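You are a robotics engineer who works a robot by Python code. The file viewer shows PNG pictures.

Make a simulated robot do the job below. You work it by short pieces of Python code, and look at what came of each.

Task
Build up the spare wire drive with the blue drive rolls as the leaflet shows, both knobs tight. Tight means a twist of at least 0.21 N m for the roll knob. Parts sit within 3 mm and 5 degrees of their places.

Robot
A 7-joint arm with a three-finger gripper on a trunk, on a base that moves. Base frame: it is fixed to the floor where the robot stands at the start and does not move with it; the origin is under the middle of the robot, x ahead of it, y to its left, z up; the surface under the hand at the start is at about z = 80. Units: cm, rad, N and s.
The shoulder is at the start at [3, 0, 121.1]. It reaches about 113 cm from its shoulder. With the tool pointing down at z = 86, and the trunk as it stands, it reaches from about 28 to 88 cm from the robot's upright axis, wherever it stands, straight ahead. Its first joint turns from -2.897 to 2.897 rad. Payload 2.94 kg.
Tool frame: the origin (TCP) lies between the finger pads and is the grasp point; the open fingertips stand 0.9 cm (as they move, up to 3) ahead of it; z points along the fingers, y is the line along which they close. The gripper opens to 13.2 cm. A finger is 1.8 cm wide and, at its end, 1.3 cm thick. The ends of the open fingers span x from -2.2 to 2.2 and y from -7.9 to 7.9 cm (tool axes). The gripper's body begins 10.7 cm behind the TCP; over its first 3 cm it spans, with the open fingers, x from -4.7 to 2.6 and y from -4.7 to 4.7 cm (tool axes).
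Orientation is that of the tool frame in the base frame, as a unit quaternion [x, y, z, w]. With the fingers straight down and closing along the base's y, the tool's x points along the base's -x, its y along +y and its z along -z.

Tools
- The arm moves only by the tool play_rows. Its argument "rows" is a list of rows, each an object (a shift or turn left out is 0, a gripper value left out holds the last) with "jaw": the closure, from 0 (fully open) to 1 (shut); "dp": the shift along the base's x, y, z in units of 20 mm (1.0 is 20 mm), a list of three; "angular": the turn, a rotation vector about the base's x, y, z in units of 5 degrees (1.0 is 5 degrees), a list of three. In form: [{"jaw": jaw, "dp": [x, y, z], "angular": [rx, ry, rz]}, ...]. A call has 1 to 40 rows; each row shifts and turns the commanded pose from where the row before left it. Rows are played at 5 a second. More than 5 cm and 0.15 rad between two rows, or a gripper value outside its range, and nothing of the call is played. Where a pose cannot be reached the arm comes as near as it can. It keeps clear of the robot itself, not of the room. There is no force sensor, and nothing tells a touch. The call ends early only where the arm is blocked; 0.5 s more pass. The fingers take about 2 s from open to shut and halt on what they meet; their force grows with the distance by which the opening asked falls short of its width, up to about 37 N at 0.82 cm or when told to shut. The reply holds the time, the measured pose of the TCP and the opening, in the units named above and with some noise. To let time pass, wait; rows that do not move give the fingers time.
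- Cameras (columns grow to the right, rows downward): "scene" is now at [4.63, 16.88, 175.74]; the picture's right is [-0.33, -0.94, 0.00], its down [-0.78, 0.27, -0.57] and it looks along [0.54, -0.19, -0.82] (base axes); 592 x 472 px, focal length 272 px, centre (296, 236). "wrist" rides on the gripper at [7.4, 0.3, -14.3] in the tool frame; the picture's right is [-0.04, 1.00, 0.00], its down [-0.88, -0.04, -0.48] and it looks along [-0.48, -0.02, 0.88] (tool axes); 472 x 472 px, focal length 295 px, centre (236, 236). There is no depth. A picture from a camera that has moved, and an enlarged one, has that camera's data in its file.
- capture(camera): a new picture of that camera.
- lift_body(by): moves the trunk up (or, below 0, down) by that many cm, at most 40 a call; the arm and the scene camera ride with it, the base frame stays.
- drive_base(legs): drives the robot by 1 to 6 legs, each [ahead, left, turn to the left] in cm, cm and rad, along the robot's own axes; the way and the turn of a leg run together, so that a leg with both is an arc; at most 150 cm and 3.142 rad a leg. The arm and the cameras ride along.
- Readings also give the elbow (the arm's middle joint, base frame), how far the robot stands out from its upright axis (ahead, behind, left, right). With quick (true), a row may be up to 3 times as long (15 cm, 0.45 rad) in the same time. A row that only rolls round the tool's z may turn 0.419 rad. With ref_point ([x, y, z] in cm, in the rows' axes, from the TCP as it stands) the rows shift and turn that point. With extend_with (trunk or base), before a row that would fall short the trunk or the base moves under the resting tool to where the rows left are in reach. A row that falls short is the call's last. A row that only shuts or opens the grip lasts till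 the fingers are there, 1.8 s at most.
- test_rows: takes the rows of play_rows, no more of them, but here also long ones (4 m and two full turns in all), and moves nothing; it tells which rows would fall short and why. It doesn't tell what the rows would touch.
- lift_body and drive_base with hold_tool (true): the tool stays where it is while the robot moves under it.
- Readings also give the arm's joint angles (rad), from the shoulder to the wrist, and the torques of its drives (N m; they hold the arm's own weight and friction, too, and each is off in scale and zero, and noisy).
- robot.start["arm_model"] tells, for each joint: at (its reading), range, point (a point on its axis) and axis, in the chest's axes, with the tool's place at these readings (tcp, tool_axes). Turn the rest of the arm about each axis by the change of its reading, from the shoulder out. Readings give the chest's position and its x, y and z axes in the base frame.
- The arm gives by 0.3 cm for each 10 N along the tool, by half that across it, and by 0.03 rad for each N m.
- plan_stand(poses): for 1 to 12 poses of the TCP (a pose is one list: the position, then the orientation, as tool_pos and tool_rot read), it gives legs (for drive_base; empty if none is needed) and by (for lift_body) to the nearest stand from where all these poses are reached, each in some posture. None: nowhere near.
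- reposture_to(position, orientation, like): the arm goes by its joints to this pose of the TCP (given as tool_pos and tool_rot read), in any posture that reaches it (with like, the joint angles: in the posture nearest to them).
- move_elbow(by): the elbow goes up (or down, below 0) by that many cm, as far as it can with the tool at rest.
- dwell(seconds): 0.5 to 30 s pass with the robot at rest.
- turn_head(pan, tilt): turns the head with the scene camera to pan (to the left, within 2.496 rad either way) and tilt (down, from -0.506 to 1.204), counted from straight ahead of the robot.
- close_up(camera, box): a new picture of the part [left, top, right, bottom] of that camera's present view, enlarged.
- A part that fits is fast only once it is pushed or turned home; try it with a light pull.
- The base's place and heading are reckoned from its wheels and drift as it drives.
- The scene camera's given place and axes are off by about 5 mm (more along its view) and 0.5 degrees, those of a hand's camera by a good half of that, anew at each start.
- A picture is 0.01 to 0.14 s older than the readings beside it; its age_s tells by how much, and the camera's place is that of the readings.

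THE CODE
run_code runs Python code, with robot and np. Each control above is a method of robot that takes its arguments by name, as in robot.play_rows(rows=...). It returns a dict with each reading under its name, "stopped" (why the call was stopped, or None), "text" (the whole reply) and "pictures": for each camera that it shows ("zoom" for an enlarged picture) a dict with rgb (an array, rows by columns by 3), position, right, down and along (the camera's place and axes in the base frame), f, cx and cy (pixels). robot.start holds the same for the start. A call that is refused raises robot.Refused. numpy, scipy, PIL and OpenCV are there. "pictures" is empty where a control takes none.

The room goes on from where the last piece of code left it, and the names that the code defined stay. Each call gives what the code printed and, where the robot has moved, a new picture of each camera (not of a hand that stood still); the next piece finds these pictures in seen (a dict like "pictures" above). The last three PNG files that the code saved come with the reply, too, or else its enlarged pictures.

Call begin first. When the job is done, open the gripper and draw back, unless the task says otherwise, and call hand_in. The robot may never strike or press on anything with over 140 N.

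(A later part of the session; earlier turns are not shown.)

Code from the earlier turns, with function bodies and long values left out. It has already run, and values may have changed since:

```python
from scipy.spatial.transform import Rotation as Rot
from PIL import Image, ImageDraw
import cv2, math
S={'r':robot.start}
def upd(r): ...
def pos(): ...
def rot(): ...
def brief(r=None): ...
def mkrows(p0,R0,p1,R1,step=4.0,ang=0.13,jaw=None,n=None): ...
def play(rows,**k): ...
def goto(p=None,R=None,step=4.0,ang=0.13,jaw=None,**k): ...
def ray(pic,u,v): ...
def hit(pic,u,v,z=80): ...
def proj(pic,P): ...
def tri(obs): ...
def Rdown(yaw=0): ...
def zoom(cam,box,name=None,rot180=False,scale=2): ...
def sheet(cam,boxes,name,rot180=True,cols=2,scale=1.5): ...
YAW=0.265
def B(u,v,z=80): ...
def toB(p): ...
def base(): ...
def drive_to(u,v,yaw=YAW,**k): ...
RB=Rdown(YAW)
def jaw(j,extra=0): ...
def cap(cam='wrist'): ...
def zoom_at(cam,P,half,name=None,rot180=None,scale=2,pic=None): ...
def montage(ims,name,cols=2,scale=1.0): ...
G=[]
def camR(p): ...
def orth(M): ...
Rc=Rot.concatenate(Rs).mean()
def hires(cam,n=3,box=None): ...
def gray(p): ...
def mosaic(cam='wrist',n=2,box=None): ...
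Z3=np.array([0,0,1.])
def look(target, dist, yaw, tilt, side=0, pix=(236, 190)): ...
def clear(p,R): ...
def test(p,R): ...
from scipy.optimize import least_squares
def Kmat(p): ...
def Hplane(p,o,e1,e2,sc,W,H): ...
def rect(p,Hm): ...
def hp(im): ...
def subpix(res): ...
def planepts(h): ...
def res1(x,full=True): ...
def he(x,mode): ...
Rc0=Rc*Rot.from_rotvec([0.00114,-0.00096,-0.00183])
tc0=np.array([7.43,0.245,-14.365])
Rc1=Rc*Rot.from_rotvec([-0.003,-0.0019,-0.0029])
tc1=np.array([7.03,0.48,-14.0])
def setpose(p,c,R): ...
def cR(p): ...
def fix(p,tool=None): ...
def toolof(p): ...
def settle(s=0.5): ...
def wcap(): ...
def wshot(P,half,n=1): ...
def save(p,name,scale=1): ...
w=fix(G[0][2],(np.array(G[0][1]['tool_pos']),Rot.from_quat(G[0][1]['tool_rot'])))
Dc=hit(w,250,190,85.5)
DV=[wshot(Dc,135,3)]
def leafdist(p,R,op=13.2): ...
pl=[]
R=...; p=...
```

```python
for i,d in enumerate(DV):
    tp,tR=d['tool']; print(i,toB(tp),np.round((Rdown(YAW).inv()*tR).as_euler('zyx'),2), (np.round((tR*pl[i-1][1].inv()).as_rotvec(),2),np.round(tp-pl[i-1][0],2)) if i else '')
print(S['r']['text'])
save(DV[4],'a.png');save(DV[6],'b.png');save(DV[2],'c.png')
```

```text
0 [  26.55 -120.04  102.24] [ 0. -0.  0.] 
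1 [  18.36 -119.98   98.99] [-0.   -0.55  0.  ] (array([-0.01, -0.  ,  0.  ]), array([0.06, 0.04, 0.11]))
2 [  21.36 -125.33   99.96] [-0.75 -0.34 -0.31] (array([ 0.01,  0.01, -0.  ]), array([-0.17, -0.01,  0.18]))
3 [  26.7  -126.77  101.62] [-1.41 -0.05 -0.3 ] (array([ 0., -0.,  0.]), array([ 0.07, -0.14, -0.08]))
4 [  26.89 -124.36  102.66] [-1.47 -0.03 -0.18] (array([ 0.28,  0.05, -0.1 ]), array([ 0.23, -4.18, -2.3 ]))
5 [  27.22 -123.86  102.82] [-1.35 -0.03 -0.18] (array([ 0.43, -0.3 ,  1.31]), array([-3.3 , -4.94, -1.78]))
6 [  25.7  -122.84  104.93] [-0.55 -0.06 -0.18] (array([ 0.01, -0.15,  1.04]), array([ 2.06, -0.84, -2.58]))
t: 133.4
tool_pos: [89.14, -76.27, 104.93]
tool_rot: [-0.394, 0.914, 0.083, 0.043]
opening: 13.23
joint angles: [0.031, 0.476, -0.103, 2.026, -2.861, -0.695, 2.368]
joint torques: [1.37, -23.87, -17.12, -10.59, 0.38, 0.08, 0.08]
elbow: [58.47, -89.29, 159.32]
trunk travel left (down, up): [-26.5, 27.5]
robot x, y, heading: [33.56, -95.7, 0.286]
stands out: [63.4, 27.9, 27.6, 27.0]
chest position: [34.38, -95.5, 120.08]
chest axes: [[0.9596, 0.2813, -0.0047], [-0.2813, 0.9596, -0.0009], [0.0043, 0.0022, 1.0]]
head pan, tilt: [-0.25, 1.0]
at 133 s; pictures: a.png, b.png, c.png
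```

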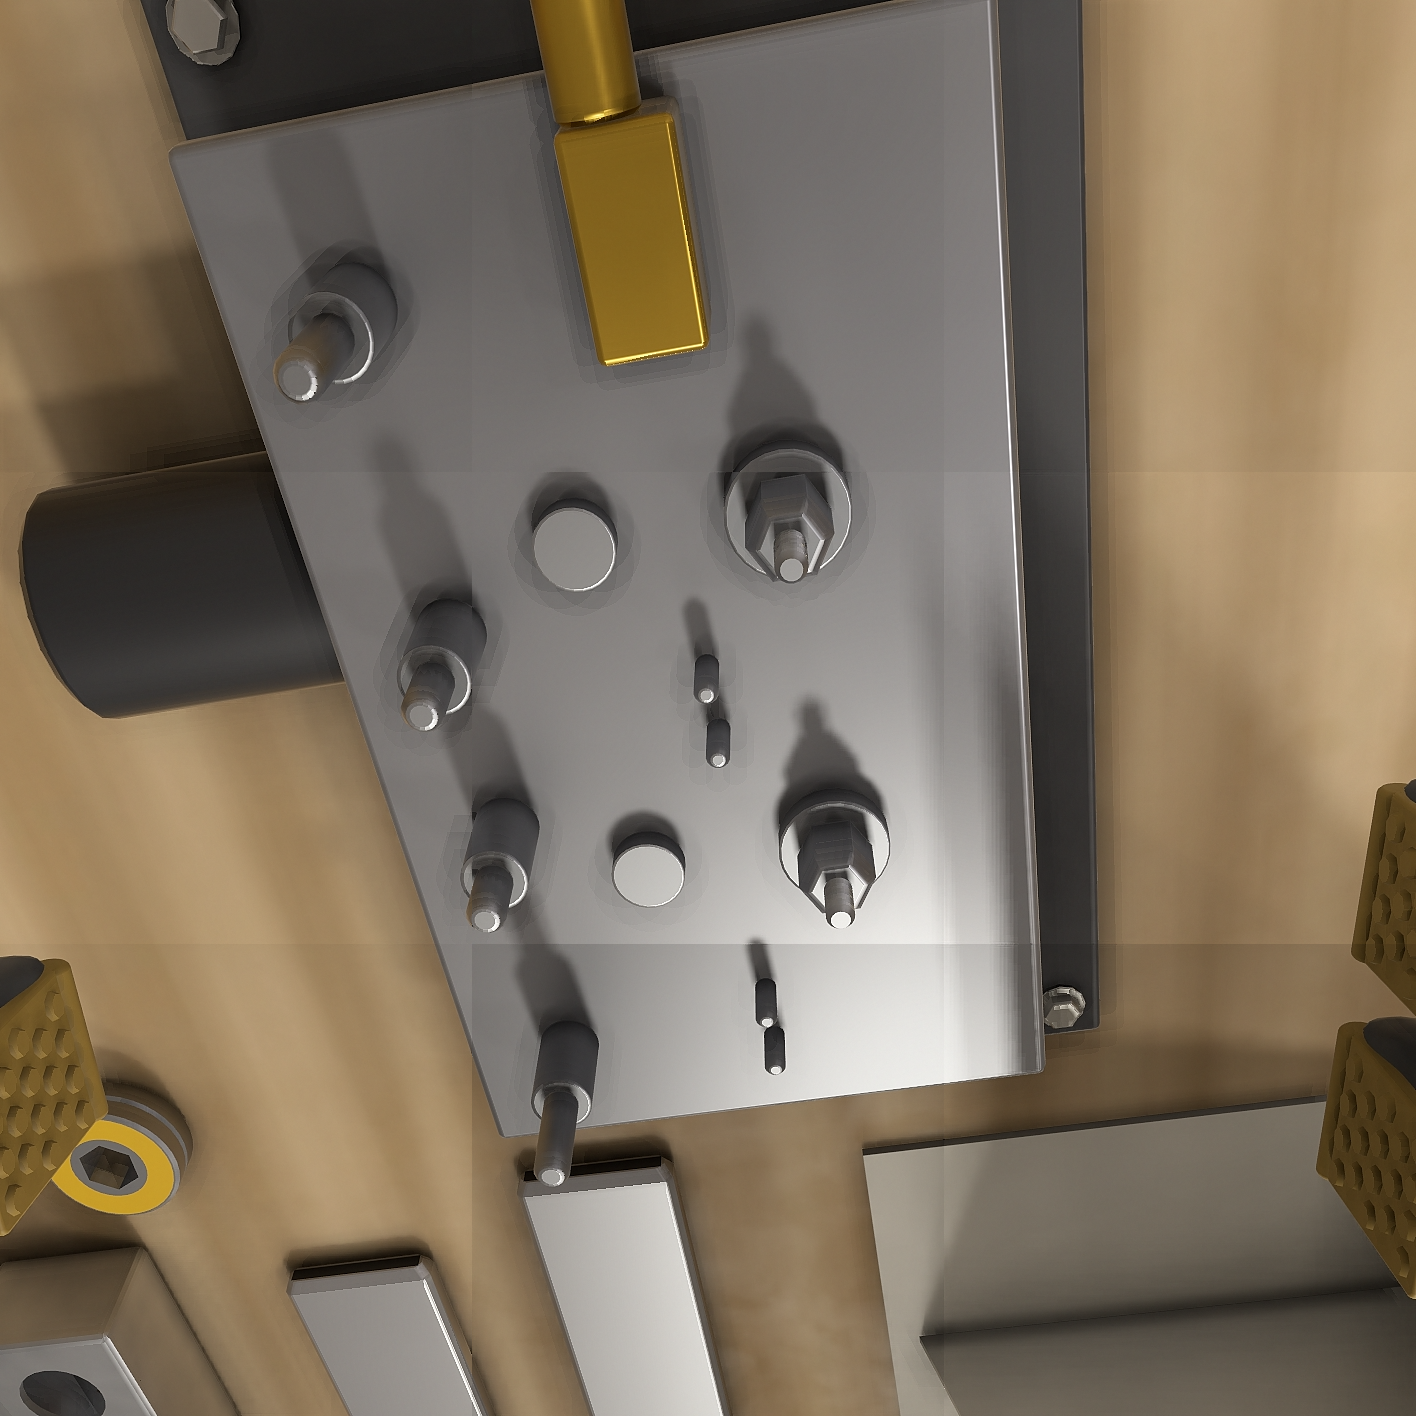

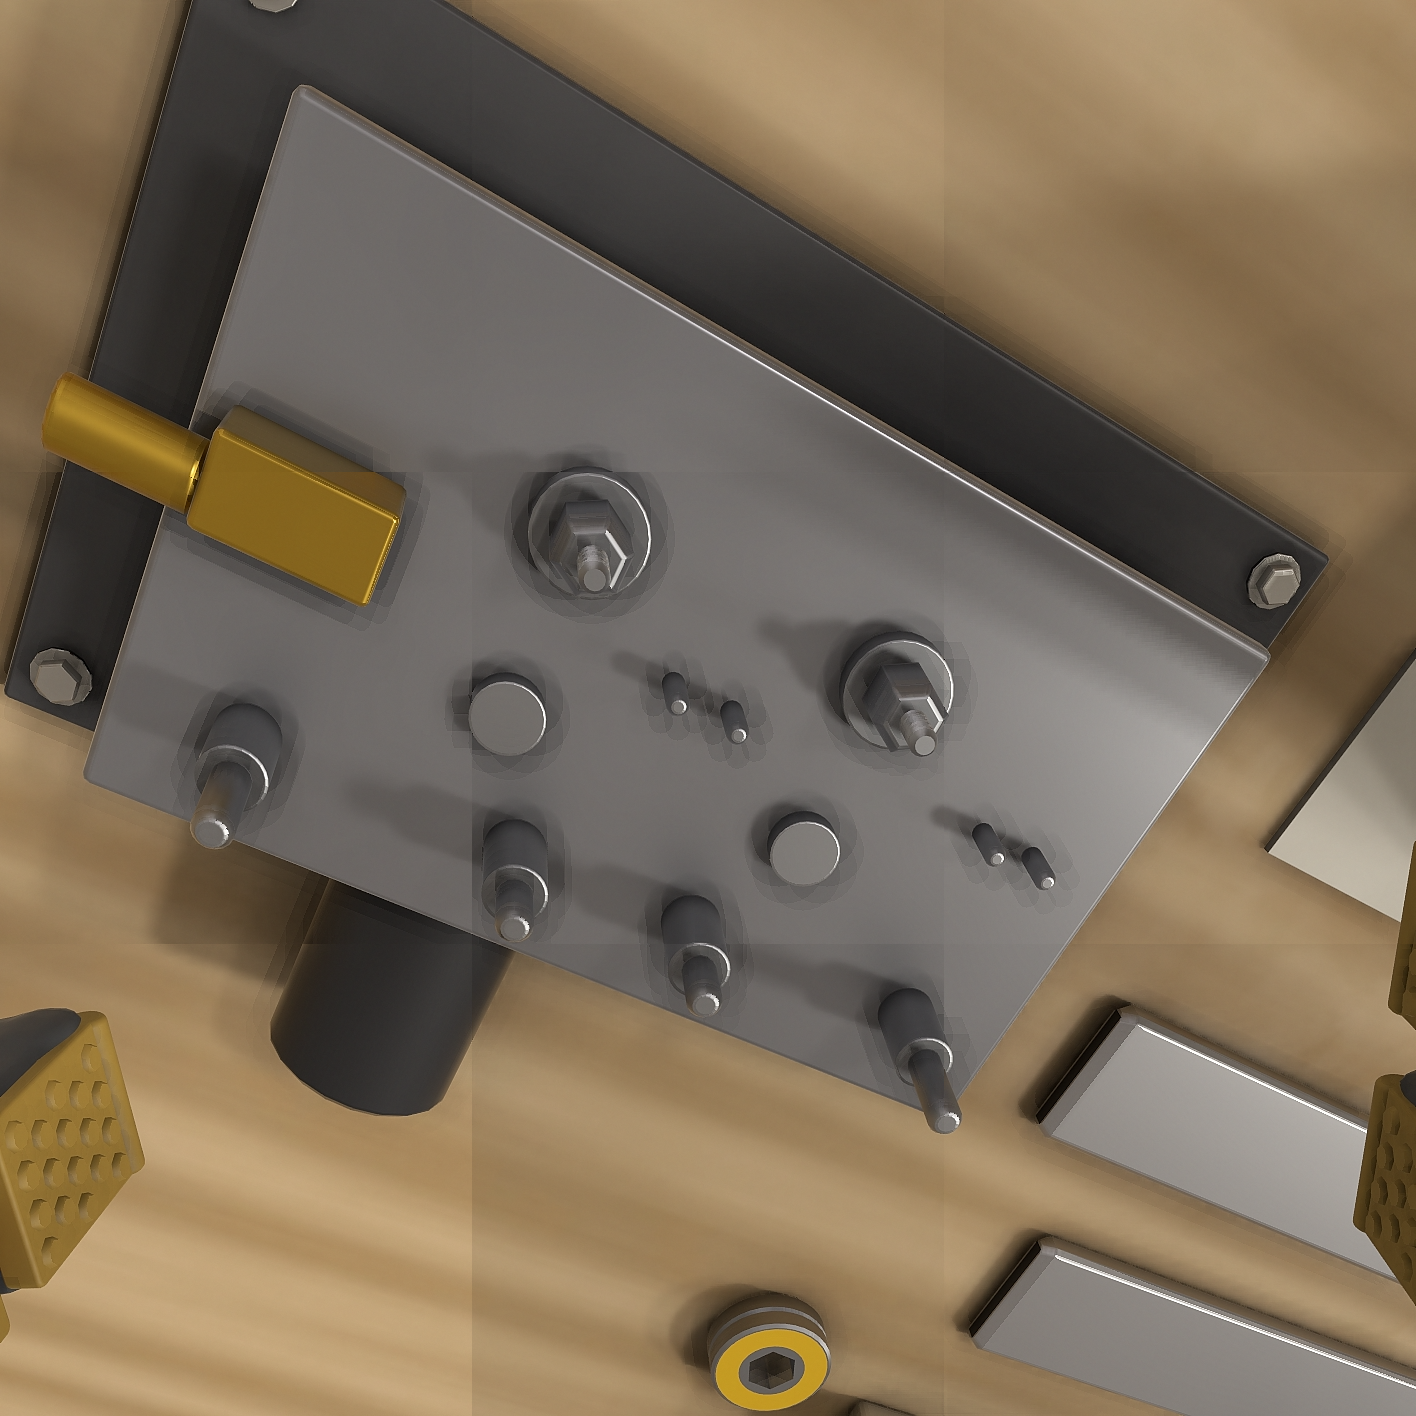

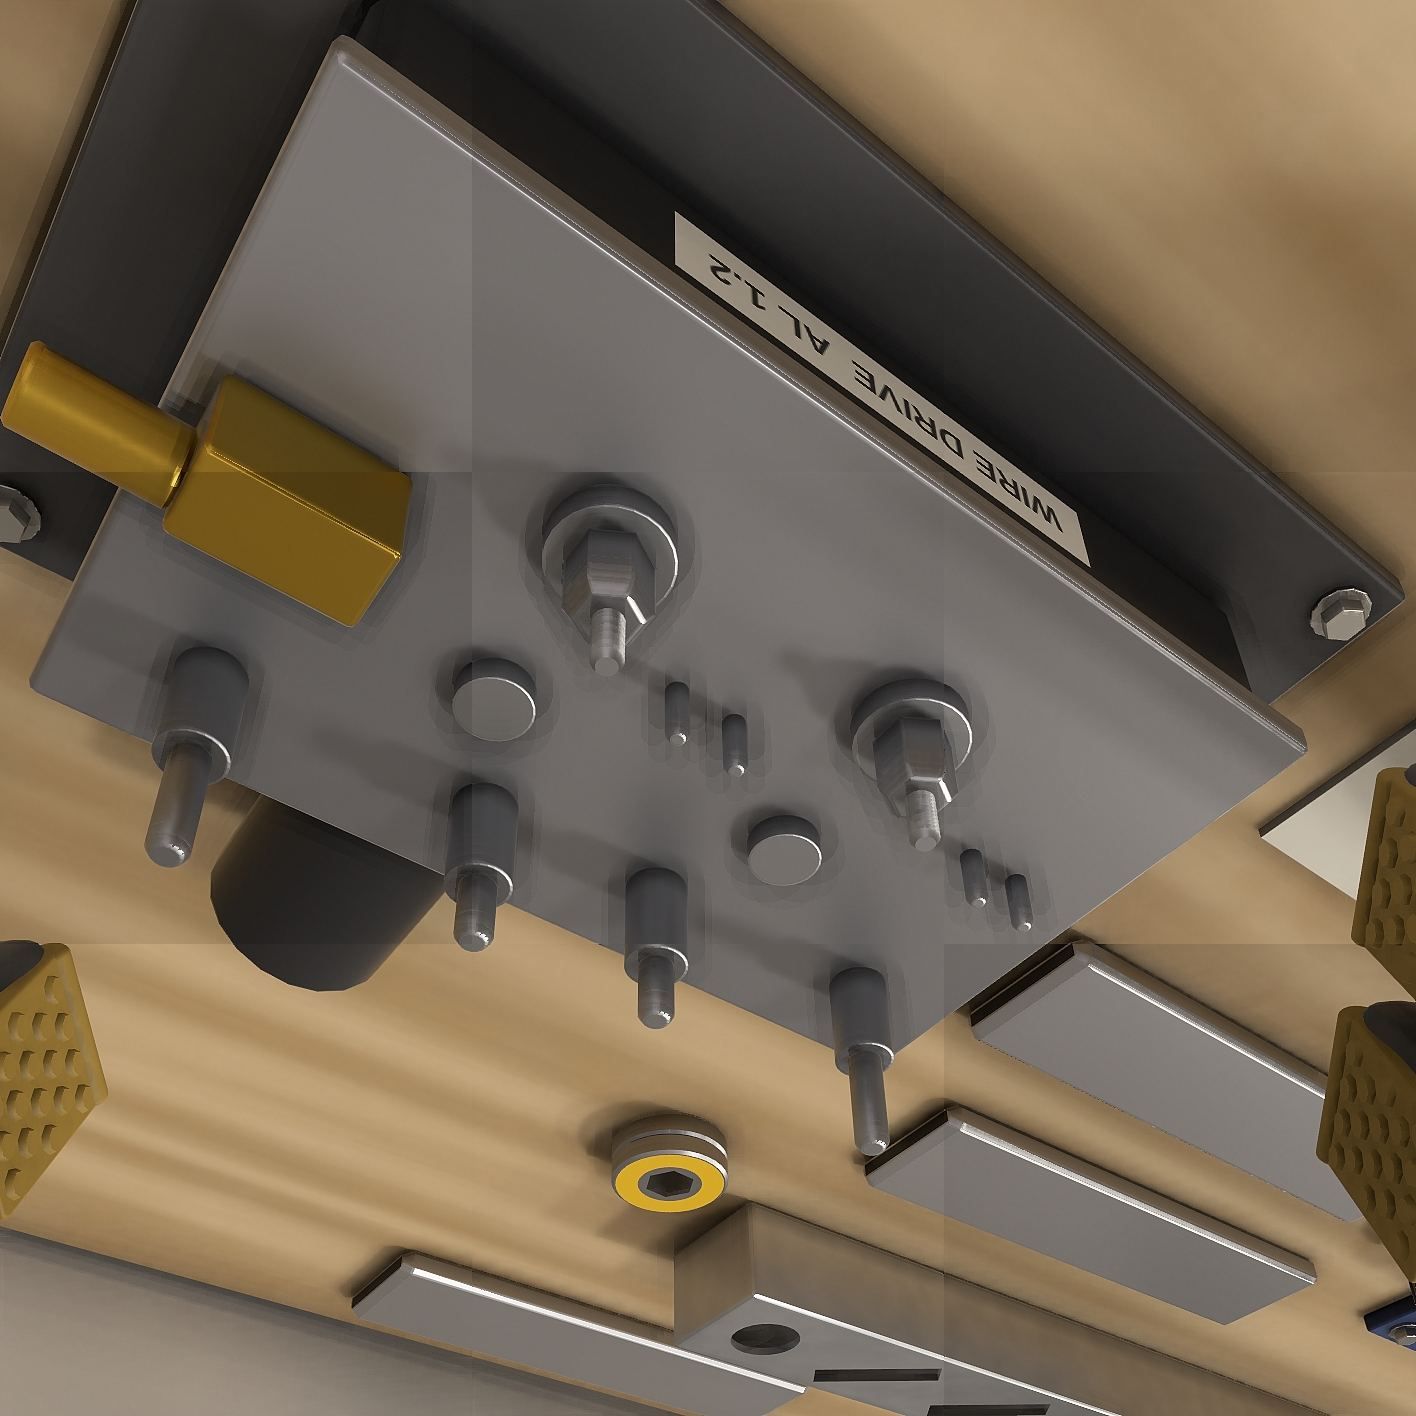

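```python
class Short(Exception): pass
def extra(r):
    known=('t:','tool_pos','tool_rot','opening','joint angles','joint torques','elbow','joints allow','trunk travel','robot x','stands out','chest','head pan')
    return [l for l in r['text'].split('\n') if l.strip() and not l.startswith(known)]
def play(rows,strict=True,**k):
    r=None
    for i in range(0,len(rows),40):
        r=upd(robot.play_rows(rows=rows[i:i+40],**k)); e=extra(r)
        if r['stopped'] or e:
            print('NOTE',r['stopped'],e)
            if strict: raise Short(str(e))
            break
    return r
print(test(pos()+[0,0,20],rot()))
try:
    r=goto(B(20,-128,126))
except Short: pass
print(S['r']['text'])
```

```text
would fall short: row 1 (row 1: joint 5 at its end (1 is at the shoulder); short by 18.6 cm and 0.0 rad; another posture of the arm reaches the last pose; with extend_with the robot looks for a place from which the rows are in reach)
NOTE None ['out of reach, approached as far as the arm can: row 1 (row 1: joint 5 at its end (1 is at the shoulder); short by 1.8 cm and 0.0 rad)']
t: 134.1
tool_pos: [88.61, -76.98, 106.78]
tool_rot: [-0.394, 0.914, 0.086, 0.044]
opening: 13.23
joint angles: [0.045, 0.445, -0.11, 2.035, -2.857, -0.728, 2.358]
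joint torques: [0.79, -23.34, -16.9, -11.0, 0.34, 0.0, 0.14]
elbow: [57.02, -89.97, 160.27]
out of reach, approached as far as the arm can: row 1 (row 1: joint 5 at its end (1 is at the shoulder); short by 1.8 cm and 0.0 rad)
joints allow a turn about the tool's z of: [0.524, -5.236]
trunk travel left (down, up): [-26.5, 27.5]
robot x, y, heading: [33.56, -95.71, 0.286]
stands out: [62.8, 27.9, 27.5, 27.0]
chest position: [34.16, -95.6, 120.14]
chest axes: [[0.9596, 0.2814, -0.0037], [-0.2814, 0.9596, -0.0006], [0.0034, 0.0016, 1.0]]
head pan, tilt: [-0.25, 1.0]
at 134 s; pictures: scene, wrist
```

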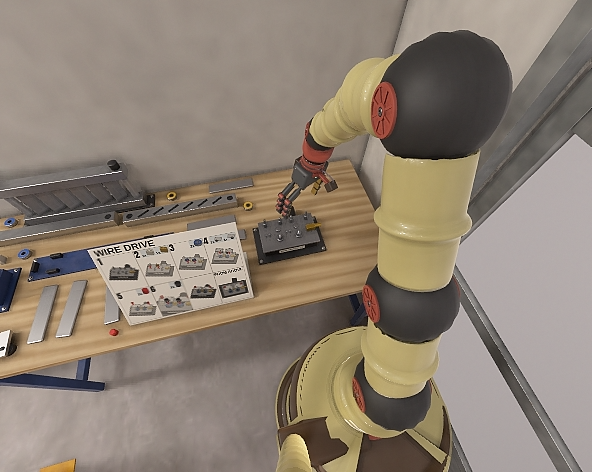

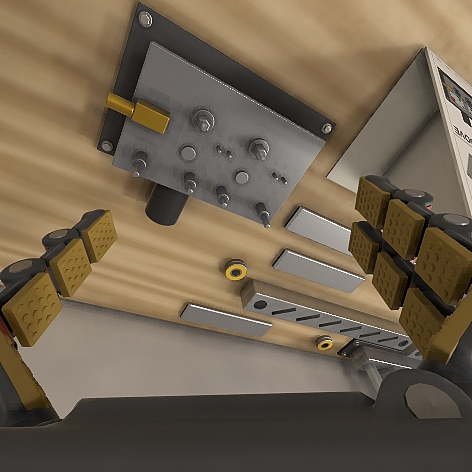

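```python
r=upd(robot.lift_body(by=24)); brief()
p=B(15,-128,135)
r=upd(robot.reposture_to(position=list(map(float,p)),orientation=list(map(float,RB.as_quat())),like=[0,-0.1,0.47,1.735,0,1.0,0])); print(r['text'])
```

```text
t 137.6 pos [88.68, -76.9, 130.7] q [-0.394, 0.914, 0.086, 0.043] open 13.23 stopped None
t: 142.1
tool_pos: [79.96, -84.06, 135.0]
tool_rot: [-0.134, 0.991, -0.001, -0.001]
opening: 13.23
joint angles: [0.042, 0.182, -0.093, 2.197, 0.0, 0.852, -0.026]
joint torques: [1.86, -16.52, -14.88, -11.66, 0.17, 0.21, 0.05]
elbow: [46.64, -92.36, 185.85]
trunk travel left (down, up): [-50.5, 3.5]
robot x, y, heading: [33.56, -95.7, 0.286]
stands out: [52.9, 27.9, 27.6, 27.0]
chest position: [34.21, -95.45, 142.03]
chest axes: [[0.9596, 0.2813, -0.0035], [-0.2813, 0.9596, -0.0009], [0.0031, 0.0018, 1.0]]
head pan, tilt: [-0.25, 1.0]
at 142 s; pictures: scene, wrist
```

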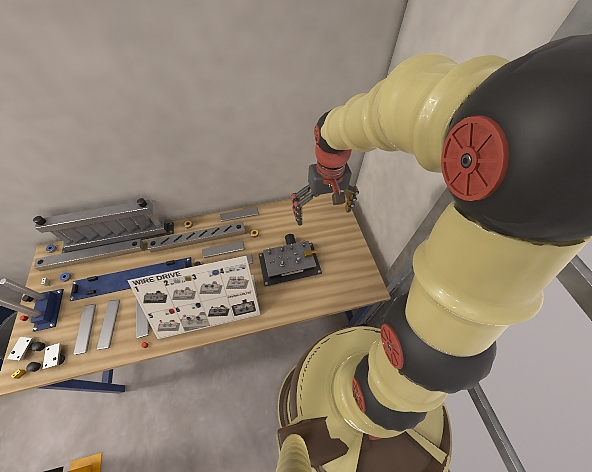

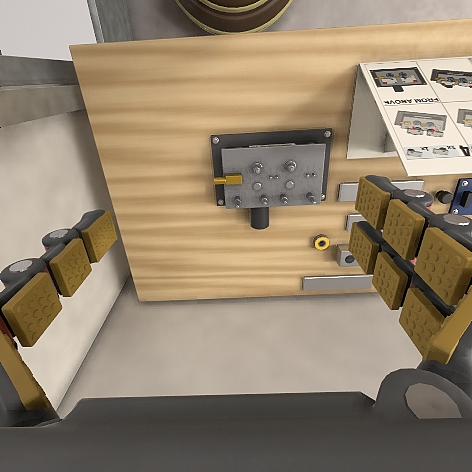

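```python
r=upd(robot.lift_body(by=-12)); r=upd(robot.lift_body(by=-11,hold_tool=True)); print(r['text'])
names=['gA','gB','gC','gD','dL','dR','p1','p2','p3','p4','sL','sR']
PX=np.array([
[(1155,698),(1081,702),(736,720),(664,726),(883,801),(530,820),(1152,1005),(827,998),(600,1011),(286,1049),(896,628),(486,651)],
[(1156,736),(1080,740),(737,753),(664,757),(878,786),(532,802),(1110,1021),(817,993),(611,1001),(330,1053),(899,753),(490,772)],
[(1023,927),(979,902),(737,770),(679,739),(785,860),(494,709),(875,1147),(656,1019),(474,940),(167,854),(926,843),(606,665)],
[(792,1043),(781,1002),(717,771),(702,713),(655,874),(559,578),(581,1171),(498,946),(421,770),(269,485),(847,923),(778,611)],
[(776,1069),(767,1022),(718,760),(706,695),(648,875),(574,549),(551,1177),(486,920),(421,716),(297,382),(841,919),(791,570)],
[(823,1068),(809,1021),(727,761),(707,696),(672,886),(558,566),(609,1198),(511,948),(424,748),(259,429),(868,906),(773,556)],
[(1047,883),(997,858),(738,736),(679,706),(804,852),(507,719),(948,1123),(705,1003),(514,929),(210,832),(925,745),(594,579)]],float)+0.3
P0=np.array([tri([(DV[i],*PX[i,k]) for i in range(7)])[0] for k in range(12)])
def nudge(p,q):
    # small pose change about the TCP
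    tp,tR=toolof(p); dR=Rot.from_rotvec(q[:3]); return setpose(p,tp+q[3:]+dR.apply(p['position']-tp),dR*cR(p))
def resb(x):
    P=x[:36].reshape(12,3); out=[]
    for i in range(7):
        q=x[36+6*i:42+6*i]; out+= [((proj(nudge(DV[i],q),P)-PX[i])/0.6).ravel(),q[:3]/0.001,q[3:]/0.06]
    return np.concatenate(out)
s=least_squares(resb,np.r_[P0.ravel(),np.zeros(42)],x_scale='jac'); print(np.std(s.fun)); print(s.x[36:].reshape(7,6)*[1000,1000,1000,1,1,1])
P=s.x[:36].reshape(12,3); DVr=[nudge(DV[i],s.x[36+6*i:42+6*i]) for i in range(7)]
ex=(P[9]-P[6]); print('slope',ex[2]); ex[2]=0; ex/=np.linalg.norm(ex); ey=np.cross(Z3,ex); O=(P[2]+P[3])/2; O[2]=80
print('yaw',np.arctan2(ey[1],ey[0]),O)
for n,p in zip(names,P): print(n,np.round([(p-O)@ex,(p-O)@ey,p[2]-80],3).tolist())
```

```text
t: 146.3
tool_pos: [80.15, -84.14, 122.99]
tool_rot: [-0.133, 0.991, 0.0, 0.0]
opening: 13.23
joint angles: [0.042, 0.112, -0.182, 2.082, 0.0, 1.124, -0.024]
joint torques: [1.25, -14.87, -13.98, -12.82, 0.12, 0.09, 0.14]
elbow: [41.7, -93.66, 164.18]
trunk travel left (down, up): [-25.5, 28.5]
robot x, y, heading: [33.56, -95.7, 0.286]
stands out: [52.4, 27.9, 27.6, 27.0]
chest position: [34.2, -95.57, 119.19]
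chest axes: [[0.9596, 0.2813, -0.0032], [-0.2813, 0.9596, -0.0009], [0.0029, 0.0017, 1.0]]
head pan, tilt: [-0.25, 1.0]
0.9086944664917339
[[-1.04 -0.03  0.83  0.   -0.01  0.11]
 [-0.47 -0.64  1.13  0.02  0.04  0.01]
 [-1.13  0.41  0.37  0.   -0.03 -0.03]
 [ 0.8   0.68 -0.61 -0.12 -0.03 -0.06]
 [ 1.05  0.08 -1.12  0.04 -0.01  0.05]
 [ 0.4  -0.58 -0.65  0.01 -0.01 -0.03]
 [ 0.24  0.01  0.23  0.04  0.04 -0.05]]
slope 0.010842521089983848
yaw 0.28148717702920734 [ 90.35 -73.3   80.  ]
gA [-8.687, 0.022, 6.921]
gB [-7.266, -0.001, 6.961]
gC [-0.702, 0.004, 6.922]
gD [0.702, -0.004, 6.943]
dL [-3.551, 2.035, 6.15]
dR [3.627, 2.028, 6.152]
p1 [-8.196, 4.893, 10.297]
p2 [-2.172, 4.885, 9.317]
p3 [2.219, 4.883, 9.325]
p4 [8.182, 4.893, 10.308]
sL [-3.575, -2.026, 8.888]
sR [3.611, -2.03, 8.901]
at 146 s; pictures: scene, wrist
```

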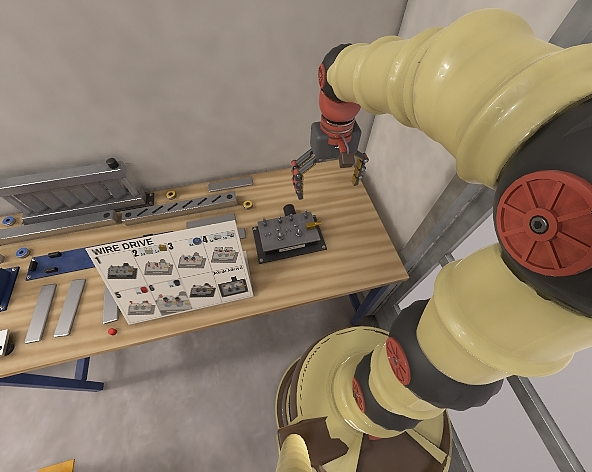

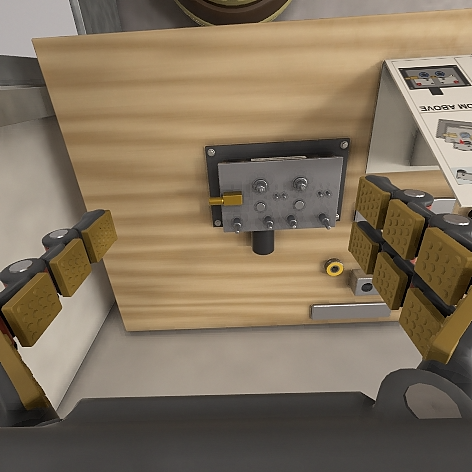

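```python
class Fr:
    def __init__(s,o,R): s.o=np.array(o,float); s.R=R
    def w(s,P): return s.R.apply(np.array(P,float))+s.o
    def l(s,P): return s.R.inv().apply(np.array(P,float)-s.o)
    def __mul__(s,b): return Fr(s.w(b.o),s.R*b.R)
    def inv(s): return Fr(-s.R.inv().apply(s.o),s.R.inv())
    def __repr__(s): return 'Fr(%s, zyx deg %s)'%(np.round(s.o,3).tolist(),np.round(s.R.as_euler('ZYX',degrees=True),2).tolist())
def Rz(a): return Rot.from_euler('z',a)
D0=Fr(O+ex*0.01,Rz(np.arctan2(ex[1],ex[0])))
def T(*obs): 
    P,e=tri([(DVr[i],u,v) for i,u,v in obs]); return np.round(D0.l(P),2),np.round(np.abs(e).max(),1)
print('FL',T((0,1283,325),(1,1351,391),(2,1303,749),(3,1047,1024)))
print('FR',T((0,90,401),(1,20,464),(2,340,58),(6,300,92)))
print('BL',T((0,1214,1002),(1,1181,897),(3,531,1107),(4,500,1135)))
print('BR',T((0,240,1051),(1,270,937),(2,32,686),(3,121,226)))
print('boltFL',T((0,1302,242),(2,1344,624),(6,1279,587),(5,1111,981)))
print('boltBR',T((3,129,50),(5,129,94),(6,56,683)))
print('baseFL',T((0,1350,183),(2,1404,597),(6,1328,557),(5,1151,992)))
print('p4 shoulder',T((0,316,994),(1,341,950),(2,191,758),(3,299,413),(6,235,779)))
print('p2 shoulder',T((0,824,966),(1,814,935),(3,504,899),(6,700,967)))
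print('collarR',T((0,505,619),(1,498,655),(2,610,560),(3,772,533),(6,589,537)))
print('brass',T((0,321,697),(1,317,765),(2,399,555),(3,678,393),(6,397,519)),T((0,335,788),(1,345,824),(2,353,626),(3,577,417),(6,368,603)),T((0,146,706),(1,148,771),(2,208,449),(3,626,174)))
print('label',T((1,961,293),(2,1077,512)),T((1,970,358),(2,1090,567)),T((1,394,326),(2,675,211)),T((1,385,391),(2,675,264)))
print('yellow',T((0,1219,1350),(1,1153,1040),(2,669,1182),(3,154,1135),(6,772,1369)))
print('leaflet foot',T((2,1261,836),(3,885,1080),(4,864,1155),(6,1267,850)))
def crop(p,P,half,scale=3):
    u,v=proj(p,P); l,t=int(u-half),int(v-half)
    im=Image.fromarray(p['rgb']).crop((l,t,l+2*half,t+2*half)).resize((2*half*scale,)*2,Image.BICUBIC)
    q=dict(p); q['rgb']=np.array(im); q['f']=p['f']*scale; q['cx']=(p['cx']-l)*scale; q['cy']=(p['cy']-t)*scale; return q
CR=[crop(DVr[i],D0.w([x,-2.03,7.2]),110,2) for x in(-3.6,3.6) for i in (0,1,3,6)]
montage(CR,'a.png',4)
```

```text
FL (array([-10.91,  -6.14,   5.36]), np.float64(3.9))
FR (array([10.85, -6.26,  5.52]), np.float64(1.7))
BL (array([-10.93,   7.36,   5.37]), np.float64(1.5))
BR (array([10.86,  7.27,  5.5 ]), np.float64(1.9))
boltFL (array([-12.38,  -7.34,   1.32]), np.float64(3.3))
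boltBR (array([12.43,  7.45,  1.25]), np.float64(2.2))
baseFL (array([-13.39,  -8.39,   0.75]), np.float64(1.7))
p4 shoulder (array([8.18, 4.92, 7.75]), np.float64(3.7))
p2 shoulder (array([-2.19,  4.88,  7.8 ]), np.float64(1.7))
collarR (array([ 3.61, -2.02,  6.09]), np.float64(1.8))
brass (array([ 7.06, -1.11,  7.69]), np.float64(2.8)) (array([7.03, 0.6 , 7.7 ]), np.float64(2.9)) (array([10.29, -1.13,  7.69]), np.float64(2.3))
label (array([-4.95, -6.03,  2.03]), np.float64(0.3)) (array([-4.94, -6.01,  3.8 ]), np.float64(0.2)) (array([ 5.  , -6.02,  2.04]), np.float64(0.6)) (array([ 5.  , -6.01,  3.8 ]), np.float64(0.5))
yellow (array([-13.34,  20.29,   1.56]), np.float64(1.2))
leaflet foot (array([-17.37,  -1.49,   0.4 ]), np.float64(1.4))
at 146 s; pictures: a.png
```

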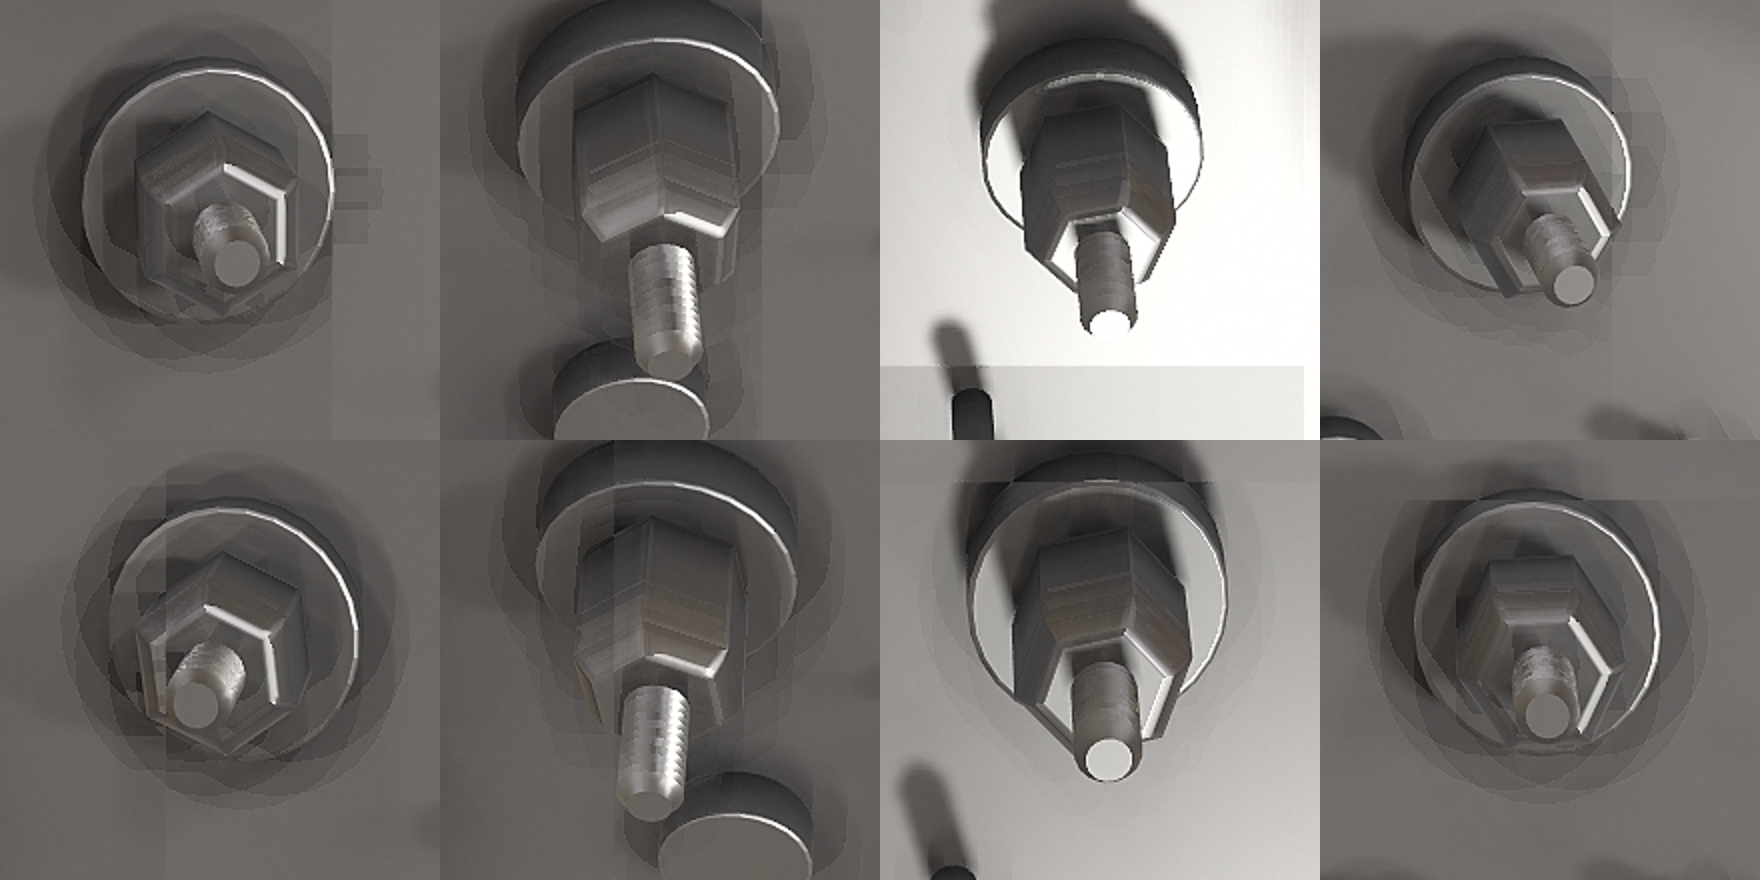

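```python
from scipy.ndimage import map_coordinates
def circ(c,r,n=36,a0=0,a1=2*np.pi):
    a=a0+(a1-a0)*(np.arange(n)+0.5)/n
    return np.array(c)+r*np.c_[np.cos(a),np.sin(a),0*a],np.c_[-np.sin(a),np.cos(a),0*a]
def seg(a,b,n=10,m=0.1):
    a=np.array(a,float);b=np.array(b,float); s=np.linspace(m,1-m,n)[:,None]
    return a+(b-a)*s,np.tile((b-a)/np.linalg.norm(b-a),(n,1))
def poly(pts,n=8,m=0.15): return cat([seg(pts[i],pts[(i+1)%len(pts)],n,m) for i in range(len(pts))])
def hexp(c,af,ang): return [np.array(c)+af/np.sqrt(3)*np.array([np.cos(ang+k*np.pi/3),np.sin(ang+k*np.pi/3),0]) for k in range(6)]
def cat(L): return np.vstack([l[0] for l in L]),np.vstack([l[1] for l in L])
def sil(c,r,z0,z1,cam,n=6):
    d=np.array(cam[:2])-c[:2]; L=np.linalg.norm(d); a=np.arctan2(d[1],d[0]); b=np.arccos(min(1,r/L))
    return cat([seg([c[0]+r*np.cos(a+s*b),c[1]+r*np.sin(a+s*b),z0],[c[0]+r*np.cos(a+s*b),c[1]+r*np.sin(a+s*b),z1],n,0.0) for s in(-1,1)])
def xf(F,C): return F.w(C[0]),F.R.apply(C[1])
def _img(p):
    if '_g' not in p or p['_g'][1] is not p['rgb']: p['_g']=(cv2.GaussianBlur(np.sqrt(p['rgb'].astype(np.float32)/255)*255,(0,0),0.8),p['rgb'])
    return p['_g'][0]
def search(p,C,w,thr=3):
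    P,Tn=C; uv=proj(p,P); t=proj(p,P+Tn*0.01)-uv; t/=np.linalg.norm(t,axis=1,keepdims=True)+1e-9; n=np.c_[-t[:,1],t[:,0]]
    s=np.arange(-w-1,w+1.01,0.5); im=_img(p); H,W=im.shape[:2]; prof=0
    for k in(-1.5,0,1.5):
        q=uv[:,None,:]+n[:,None,:]*s[None,:,None]+t[:,None,:]*k-0.5
        prof=prof+np.stack([map_coordinates(im[...,c],[q[...,1],q[...,0]],order=1,mode='nearest') for c in range(3)],-1)/3
    g=np.linalg.norm(prof[:,2:]-prof[:,:-2],axis=-1)/np.sqrt(3); ss=s[1:-1]
    k=np.argmax((g*np.exp(-0.5*(ss/w)**2))[:,1:-1],1)+1; i=np.arange(len(k))
    a,b,c=g[i,k-1],g[i,k],g[i,k+1]; den=a-2*b+c
    off=ss[k]+0.5*np.clip(np.where(den<-1e-6,0.5*(a-c)/np.minimum(den,-1e-6),0),-1,1)
    ok=(b>thr)&(b>=a)&(b>=c)&(uv[:,0]>w)&(uv[:,0]<W-w)&(uv[:,1]>w)&(uv[:,1]<H-w)
    if 'mask' in p:
        ii=np.clip(uv.astype(int),0,[W-1,H-1]); ok&=p['mask'][ii[:,1],ii[:,0]]>0
    return uv+n*off[:,None],n,ok*np.sqrt(np.minimum(b/12,1))
def efit(model,x0,ws=(10,6,4,3),prior=None,thr=3,verbose=True):
    # model(x) -> list of (pic,(P,T)); prior(x)-> residuals
    x=np.array(x0,float)
    for w in ws:
        M=[search(p,C,w,thr) for p,C in model(x)]
        def f(x):
            out=[((proj(p,C[0])-m[0])*m[1]).sum(1)*m[2] for (p,C),m in zip(model(x),M)]
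            r=np.concatenate(out); sc=max(0.5,w/4); r=np.sign(r)*sc*np.sqrt(np.log1p((r/sc)**2))
            return np.r_[r,prior(x)] if prior else r
        s=least_squares(f,x,x_scale='jac',diff_step=None,max_nfev=30); x=s.x
    r=np.concatenate([((proj(p,C[0])-m[0])*m[1]).sum(1)[m[2]>0] for (p,C),m in zip(model(x),M)])
    if verbose: print('  efit n=%d/%d med=%.2f in1=%.2f'%(len(r),sum(len(m[2]) for m in M),np.median(abs(r)),np.mean(abs(r)<1)))
    return x
def over(p,Cs,scale=1,cols=((0,255,0),(255,0,255),(0,255,255),(255,255,0),(255,0,0))):
    im=Image.fromarray(p['rgb'])
    if scale!=1: im=im.resize((int(im.width*scale),int(im.height*scale)),Image.BICUBIC)
    d=ImageDraw.Draw(im)
    for k,C in enumerate(Cs):
        for u,v in np.atleast_2d(proj(p,C[0] if isinstance(C,tuple) else C))*scale-0.5: d.ellipse([u-0.8,v-0.8,u+0.8,v+0.8],fill=cols[k%len(cols)])
    return im
DP=dict(rd=0.8,zd=6.15,rc=1.2,zc=6.1,rs=0.65,zs=7.8,rp=0.39,rg=0.24,rst=0.3,ys=-2.03,yd=2.03,yp=4.9,hx=11.0,y0=-6.3,y1=7.4,zp=5.4,afL=1.3,afR=1.3,aL=np.pi/2,aR=np.pi/2)
def dcurves(cam,q=DP,skip=()):
    L=[]
    for s,n in((-1,'L'),(1,'R')):
        if 'd'+n not in skip: L.append(circ([3.6*s,q['yd'],q['zd']],q['rd'],40))
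        if 'c'+n not in skip: L.append(sil([3.6*s,q['ys']],q['rc'],5.6,6.0,cam,4))
        if 's'+n not in skip: L.append(sil([3.6*s,q['ys']],q['rst'],7.7,8.6,cam,6))
    for n,x,zt in(('p1',-8.2,10.3),('p2',-2.2,9.3),('p3',2.2,9.3),('p4',8.2,10.3)):
        if n not in skip: L+= [sil([x,q['yp']],q['rs'],5.7,7.6,cam,8),sil([x,q['yp']],q['rp'],8.3,zt-0.35,cam,8)]
    for n,x in(('gA',-8.7),('gB',-7.3),('gC',-0.7),('gD',0.7)):
        if n not in skip: L.append(sil([x,0],q['rg'],5.6,6.6,cam,6))
    for n,x,zt,y,r in(('p1',-8.2,10.3,q['yp'],q['rt']),('p2',-2.2,9.3,q['yp'],q['rt']),('p3',2.2,9.3,q['yp'],q['rt']),('p4',8.2,10.3,q['yp'],q['rt']),('sL',-3.6,8.9,q['ys'],q['rts']),('sR',3.6,8.9,q['ys'],q['rts'])):
        if n not in skip: L.append(circ([x,y,zt],r,12))
    return cat(L)
DP['rt']=0.21;DP['rts']=0.2
keys=['rd','zd','rc','rs','rp','rg','rst','ys','yd','yp','rt','rts']
def mod(x):
    q=dict(DP); q.update(zip(keys,x[:12])); out=[]
    for i in range(7):
        p=nudge(DVr[i],x[12+6*i:18+6*i]); out.append((p,xf(D0,dcurves(D0.l(p['position']),q))))
    return out
for p in DVr: _img(p)
x=efit(mod,np.r_[[DP[k] for k in keys],np.zeros(42)],ws=(4,3,2),prior=lambda x:x[12:]/np.tile([.002]*3+[.1]*3,7))
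print(dict(zip(keys,np.round(x[:12],3).tolist()))); print(x[12:].reshape(7,6)*[1000,1000,1000,1,1,1])
DP.update(zip(keys,x[:12])); DVr=[nudge(DVr[i],x[12+6*i:18+6*i]) for i in range(7)]
def extras():
    L=[]
    for s in(-1,1): L+=[poly(hexp([3.6*s,DP['ys'],6.1],1.3,np.pi/2)),poly(hexp([3.6*s,DP['ys'],7.5],1.0,np.pi/2)),circ([3.6*s,DP['ys'],6.1],1.2)]
    for x in(-8.2,-2.2,2.2,8.2): L+=[circ([x,4.9,7.8],0.65),circ([x,4.9,5.5],0.65)]
    L.append(poly([[-11,-6.3,5.5],[11,-6.3,5.5],[11,7.4,5.5],[-11,7.4,5.5]],40,0.01))
    return xf(D0,cat(L))
for i,n in((1,'a.png'),(3,'b.png')): over(DVr[i],[xf(D0,dcurves(D0.l(DVr[i]['position']))),extras()]).save(n)
```

```text
efit n=1988/2576 med=0.17 in1=0.94
{'rd': 0.794, 'zd': 6.103, 'rc': 1.193, 'rs': 0.696, 'rp': 0.395, 'rg': 0.245, 'rst': 0.294, 'ys': -2.042, 'yd': 2.045, 'yp': 4.904, 'rt': 0.216, 'rts': 0.196}
[[ 0.79  0.31  0.92 -0.03 -0.01  0.01]
 [-0.5   2.19 -1.14 -0.07  0.02  0.06]
 [-0.43  1.55  1.35 -0.02 -0.04  0.03]
 [-0.72  0.48  1.49  0.01 -0.05  0.09]
 [-0.77 -0.02  1.1  -0.   -0.02  0.08]
 [ 0.18  1.23  0.59  0.01 -0.05  0.08]
 [-0.23  0.91  0.96 -0.01 -0.03  0.08]]
at 146 s; pictures: a.png, b.png
```

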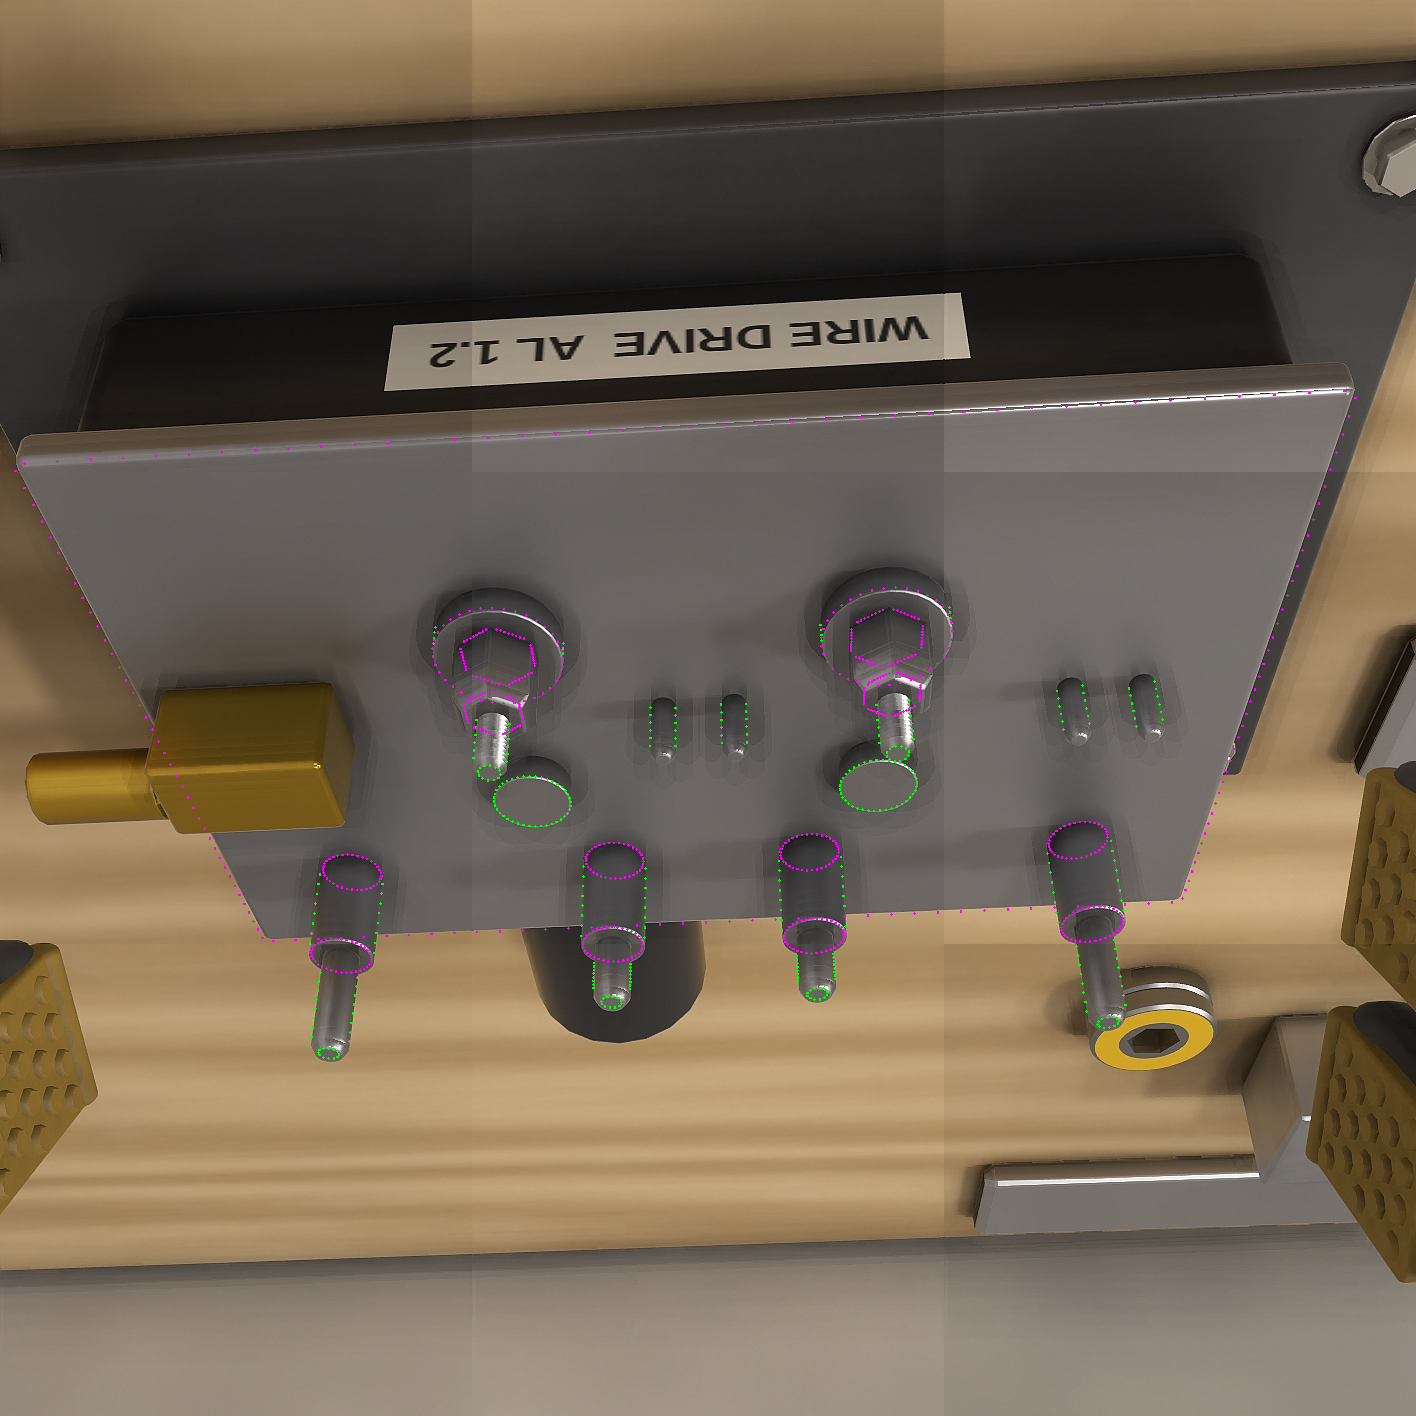

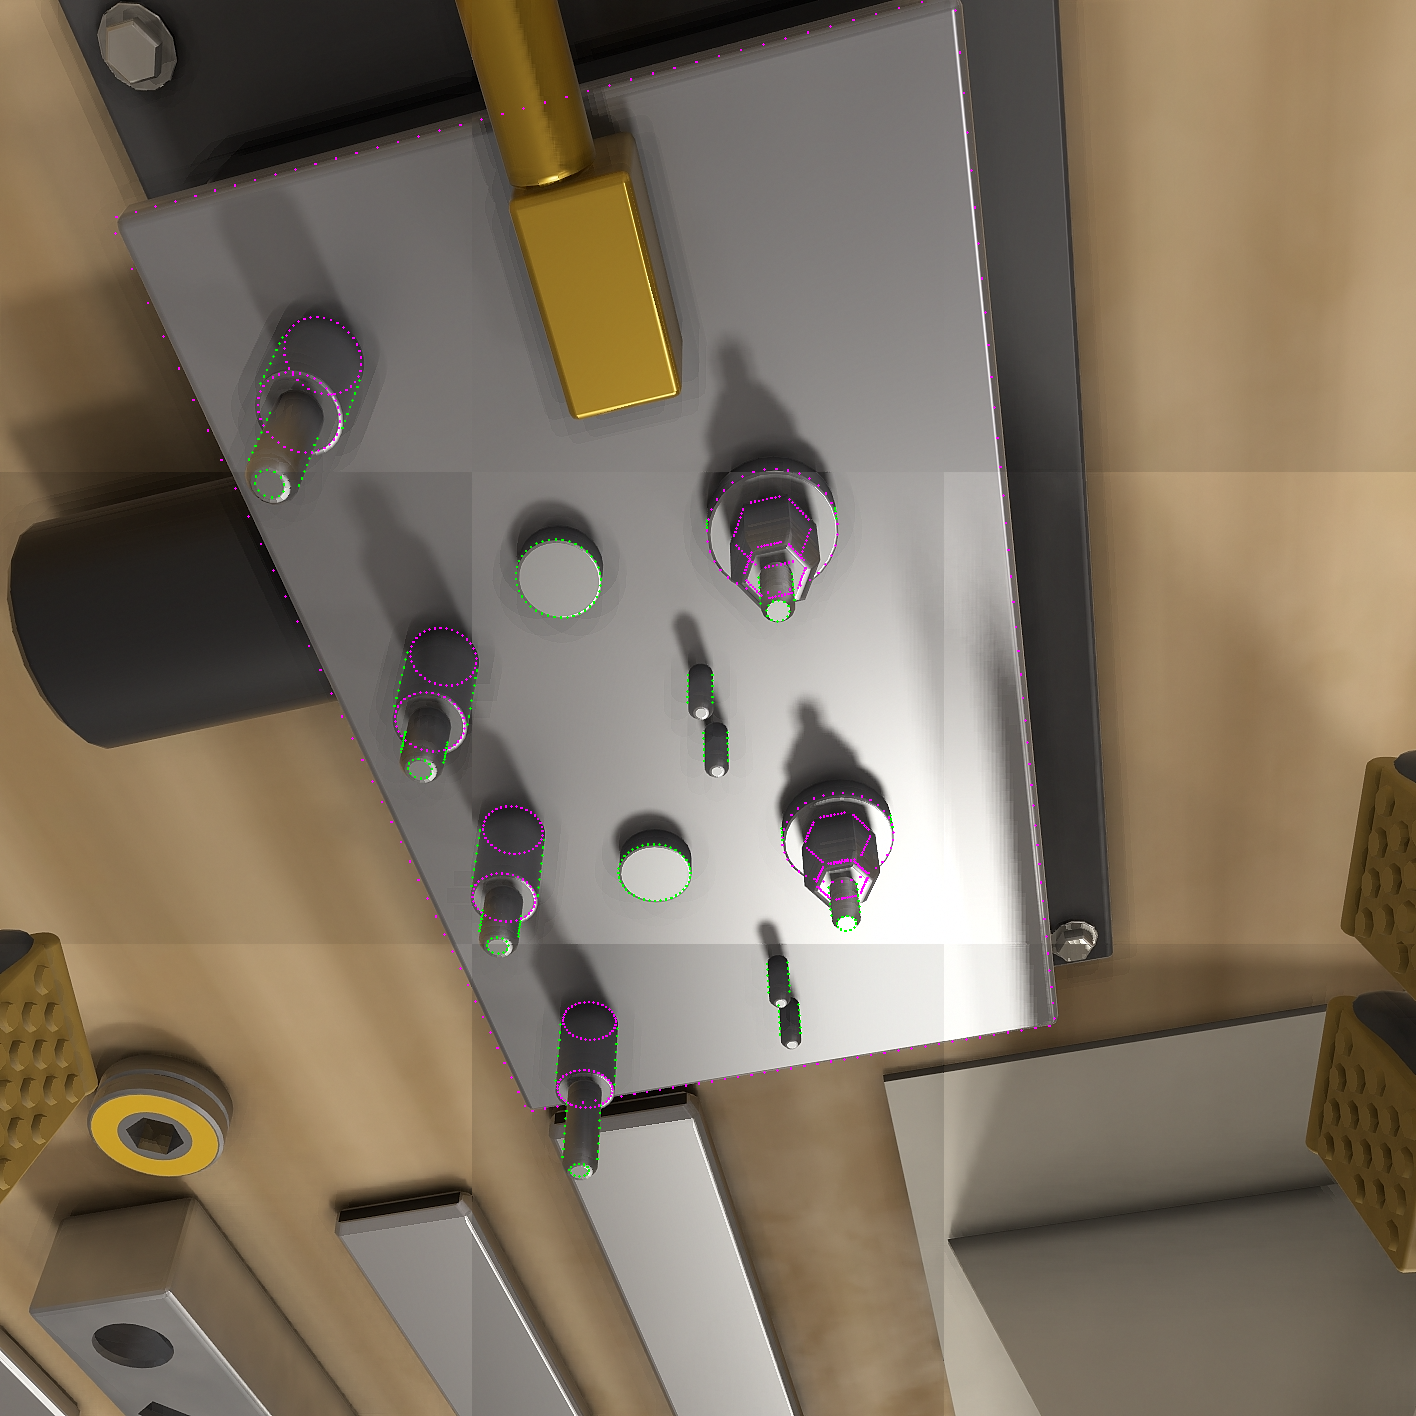

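```python
def opening(w,extra=2): return jaw(float(np.clip(1-w/13.2,0,1)),extra)
def totool(p): return setpose(p,tc1,Rc1)
FZ=[]
for w in [5.5,3.6,2.6,1.3]:
    opening(w,3); FZ.append(totool(zoom('wrist',[176,150,296,270]))); print(S['r']['opening'])
ims=[]
for w,p in zip([5.5,3.6,2.6,1.3],FZ):
    Cs=[]
    for z in (3.0,):
        Cs.append(cat([seg([-0.9,-w/2,z],[0.9,-w/2,z],20,0),seg([0.4,w/2,z],[2.2,w/2,z],20,0),seg([-0.4,w/2,z],[-2.2,w/2,z],20,0)]))
    Cs.append(cat([seg([0.9,-w/2,0],[0.9,-w/2,3],7,0),seg([2.2,w/2,0],[2.2,w/2,3],7,0)]))
    ims.append(over(p,Cs,2))
montage(ims,'a.png',2)
```

```text
5.43
3.55
2.56
1.24
at 153 s; pictures: scene, wrist, a.png
```

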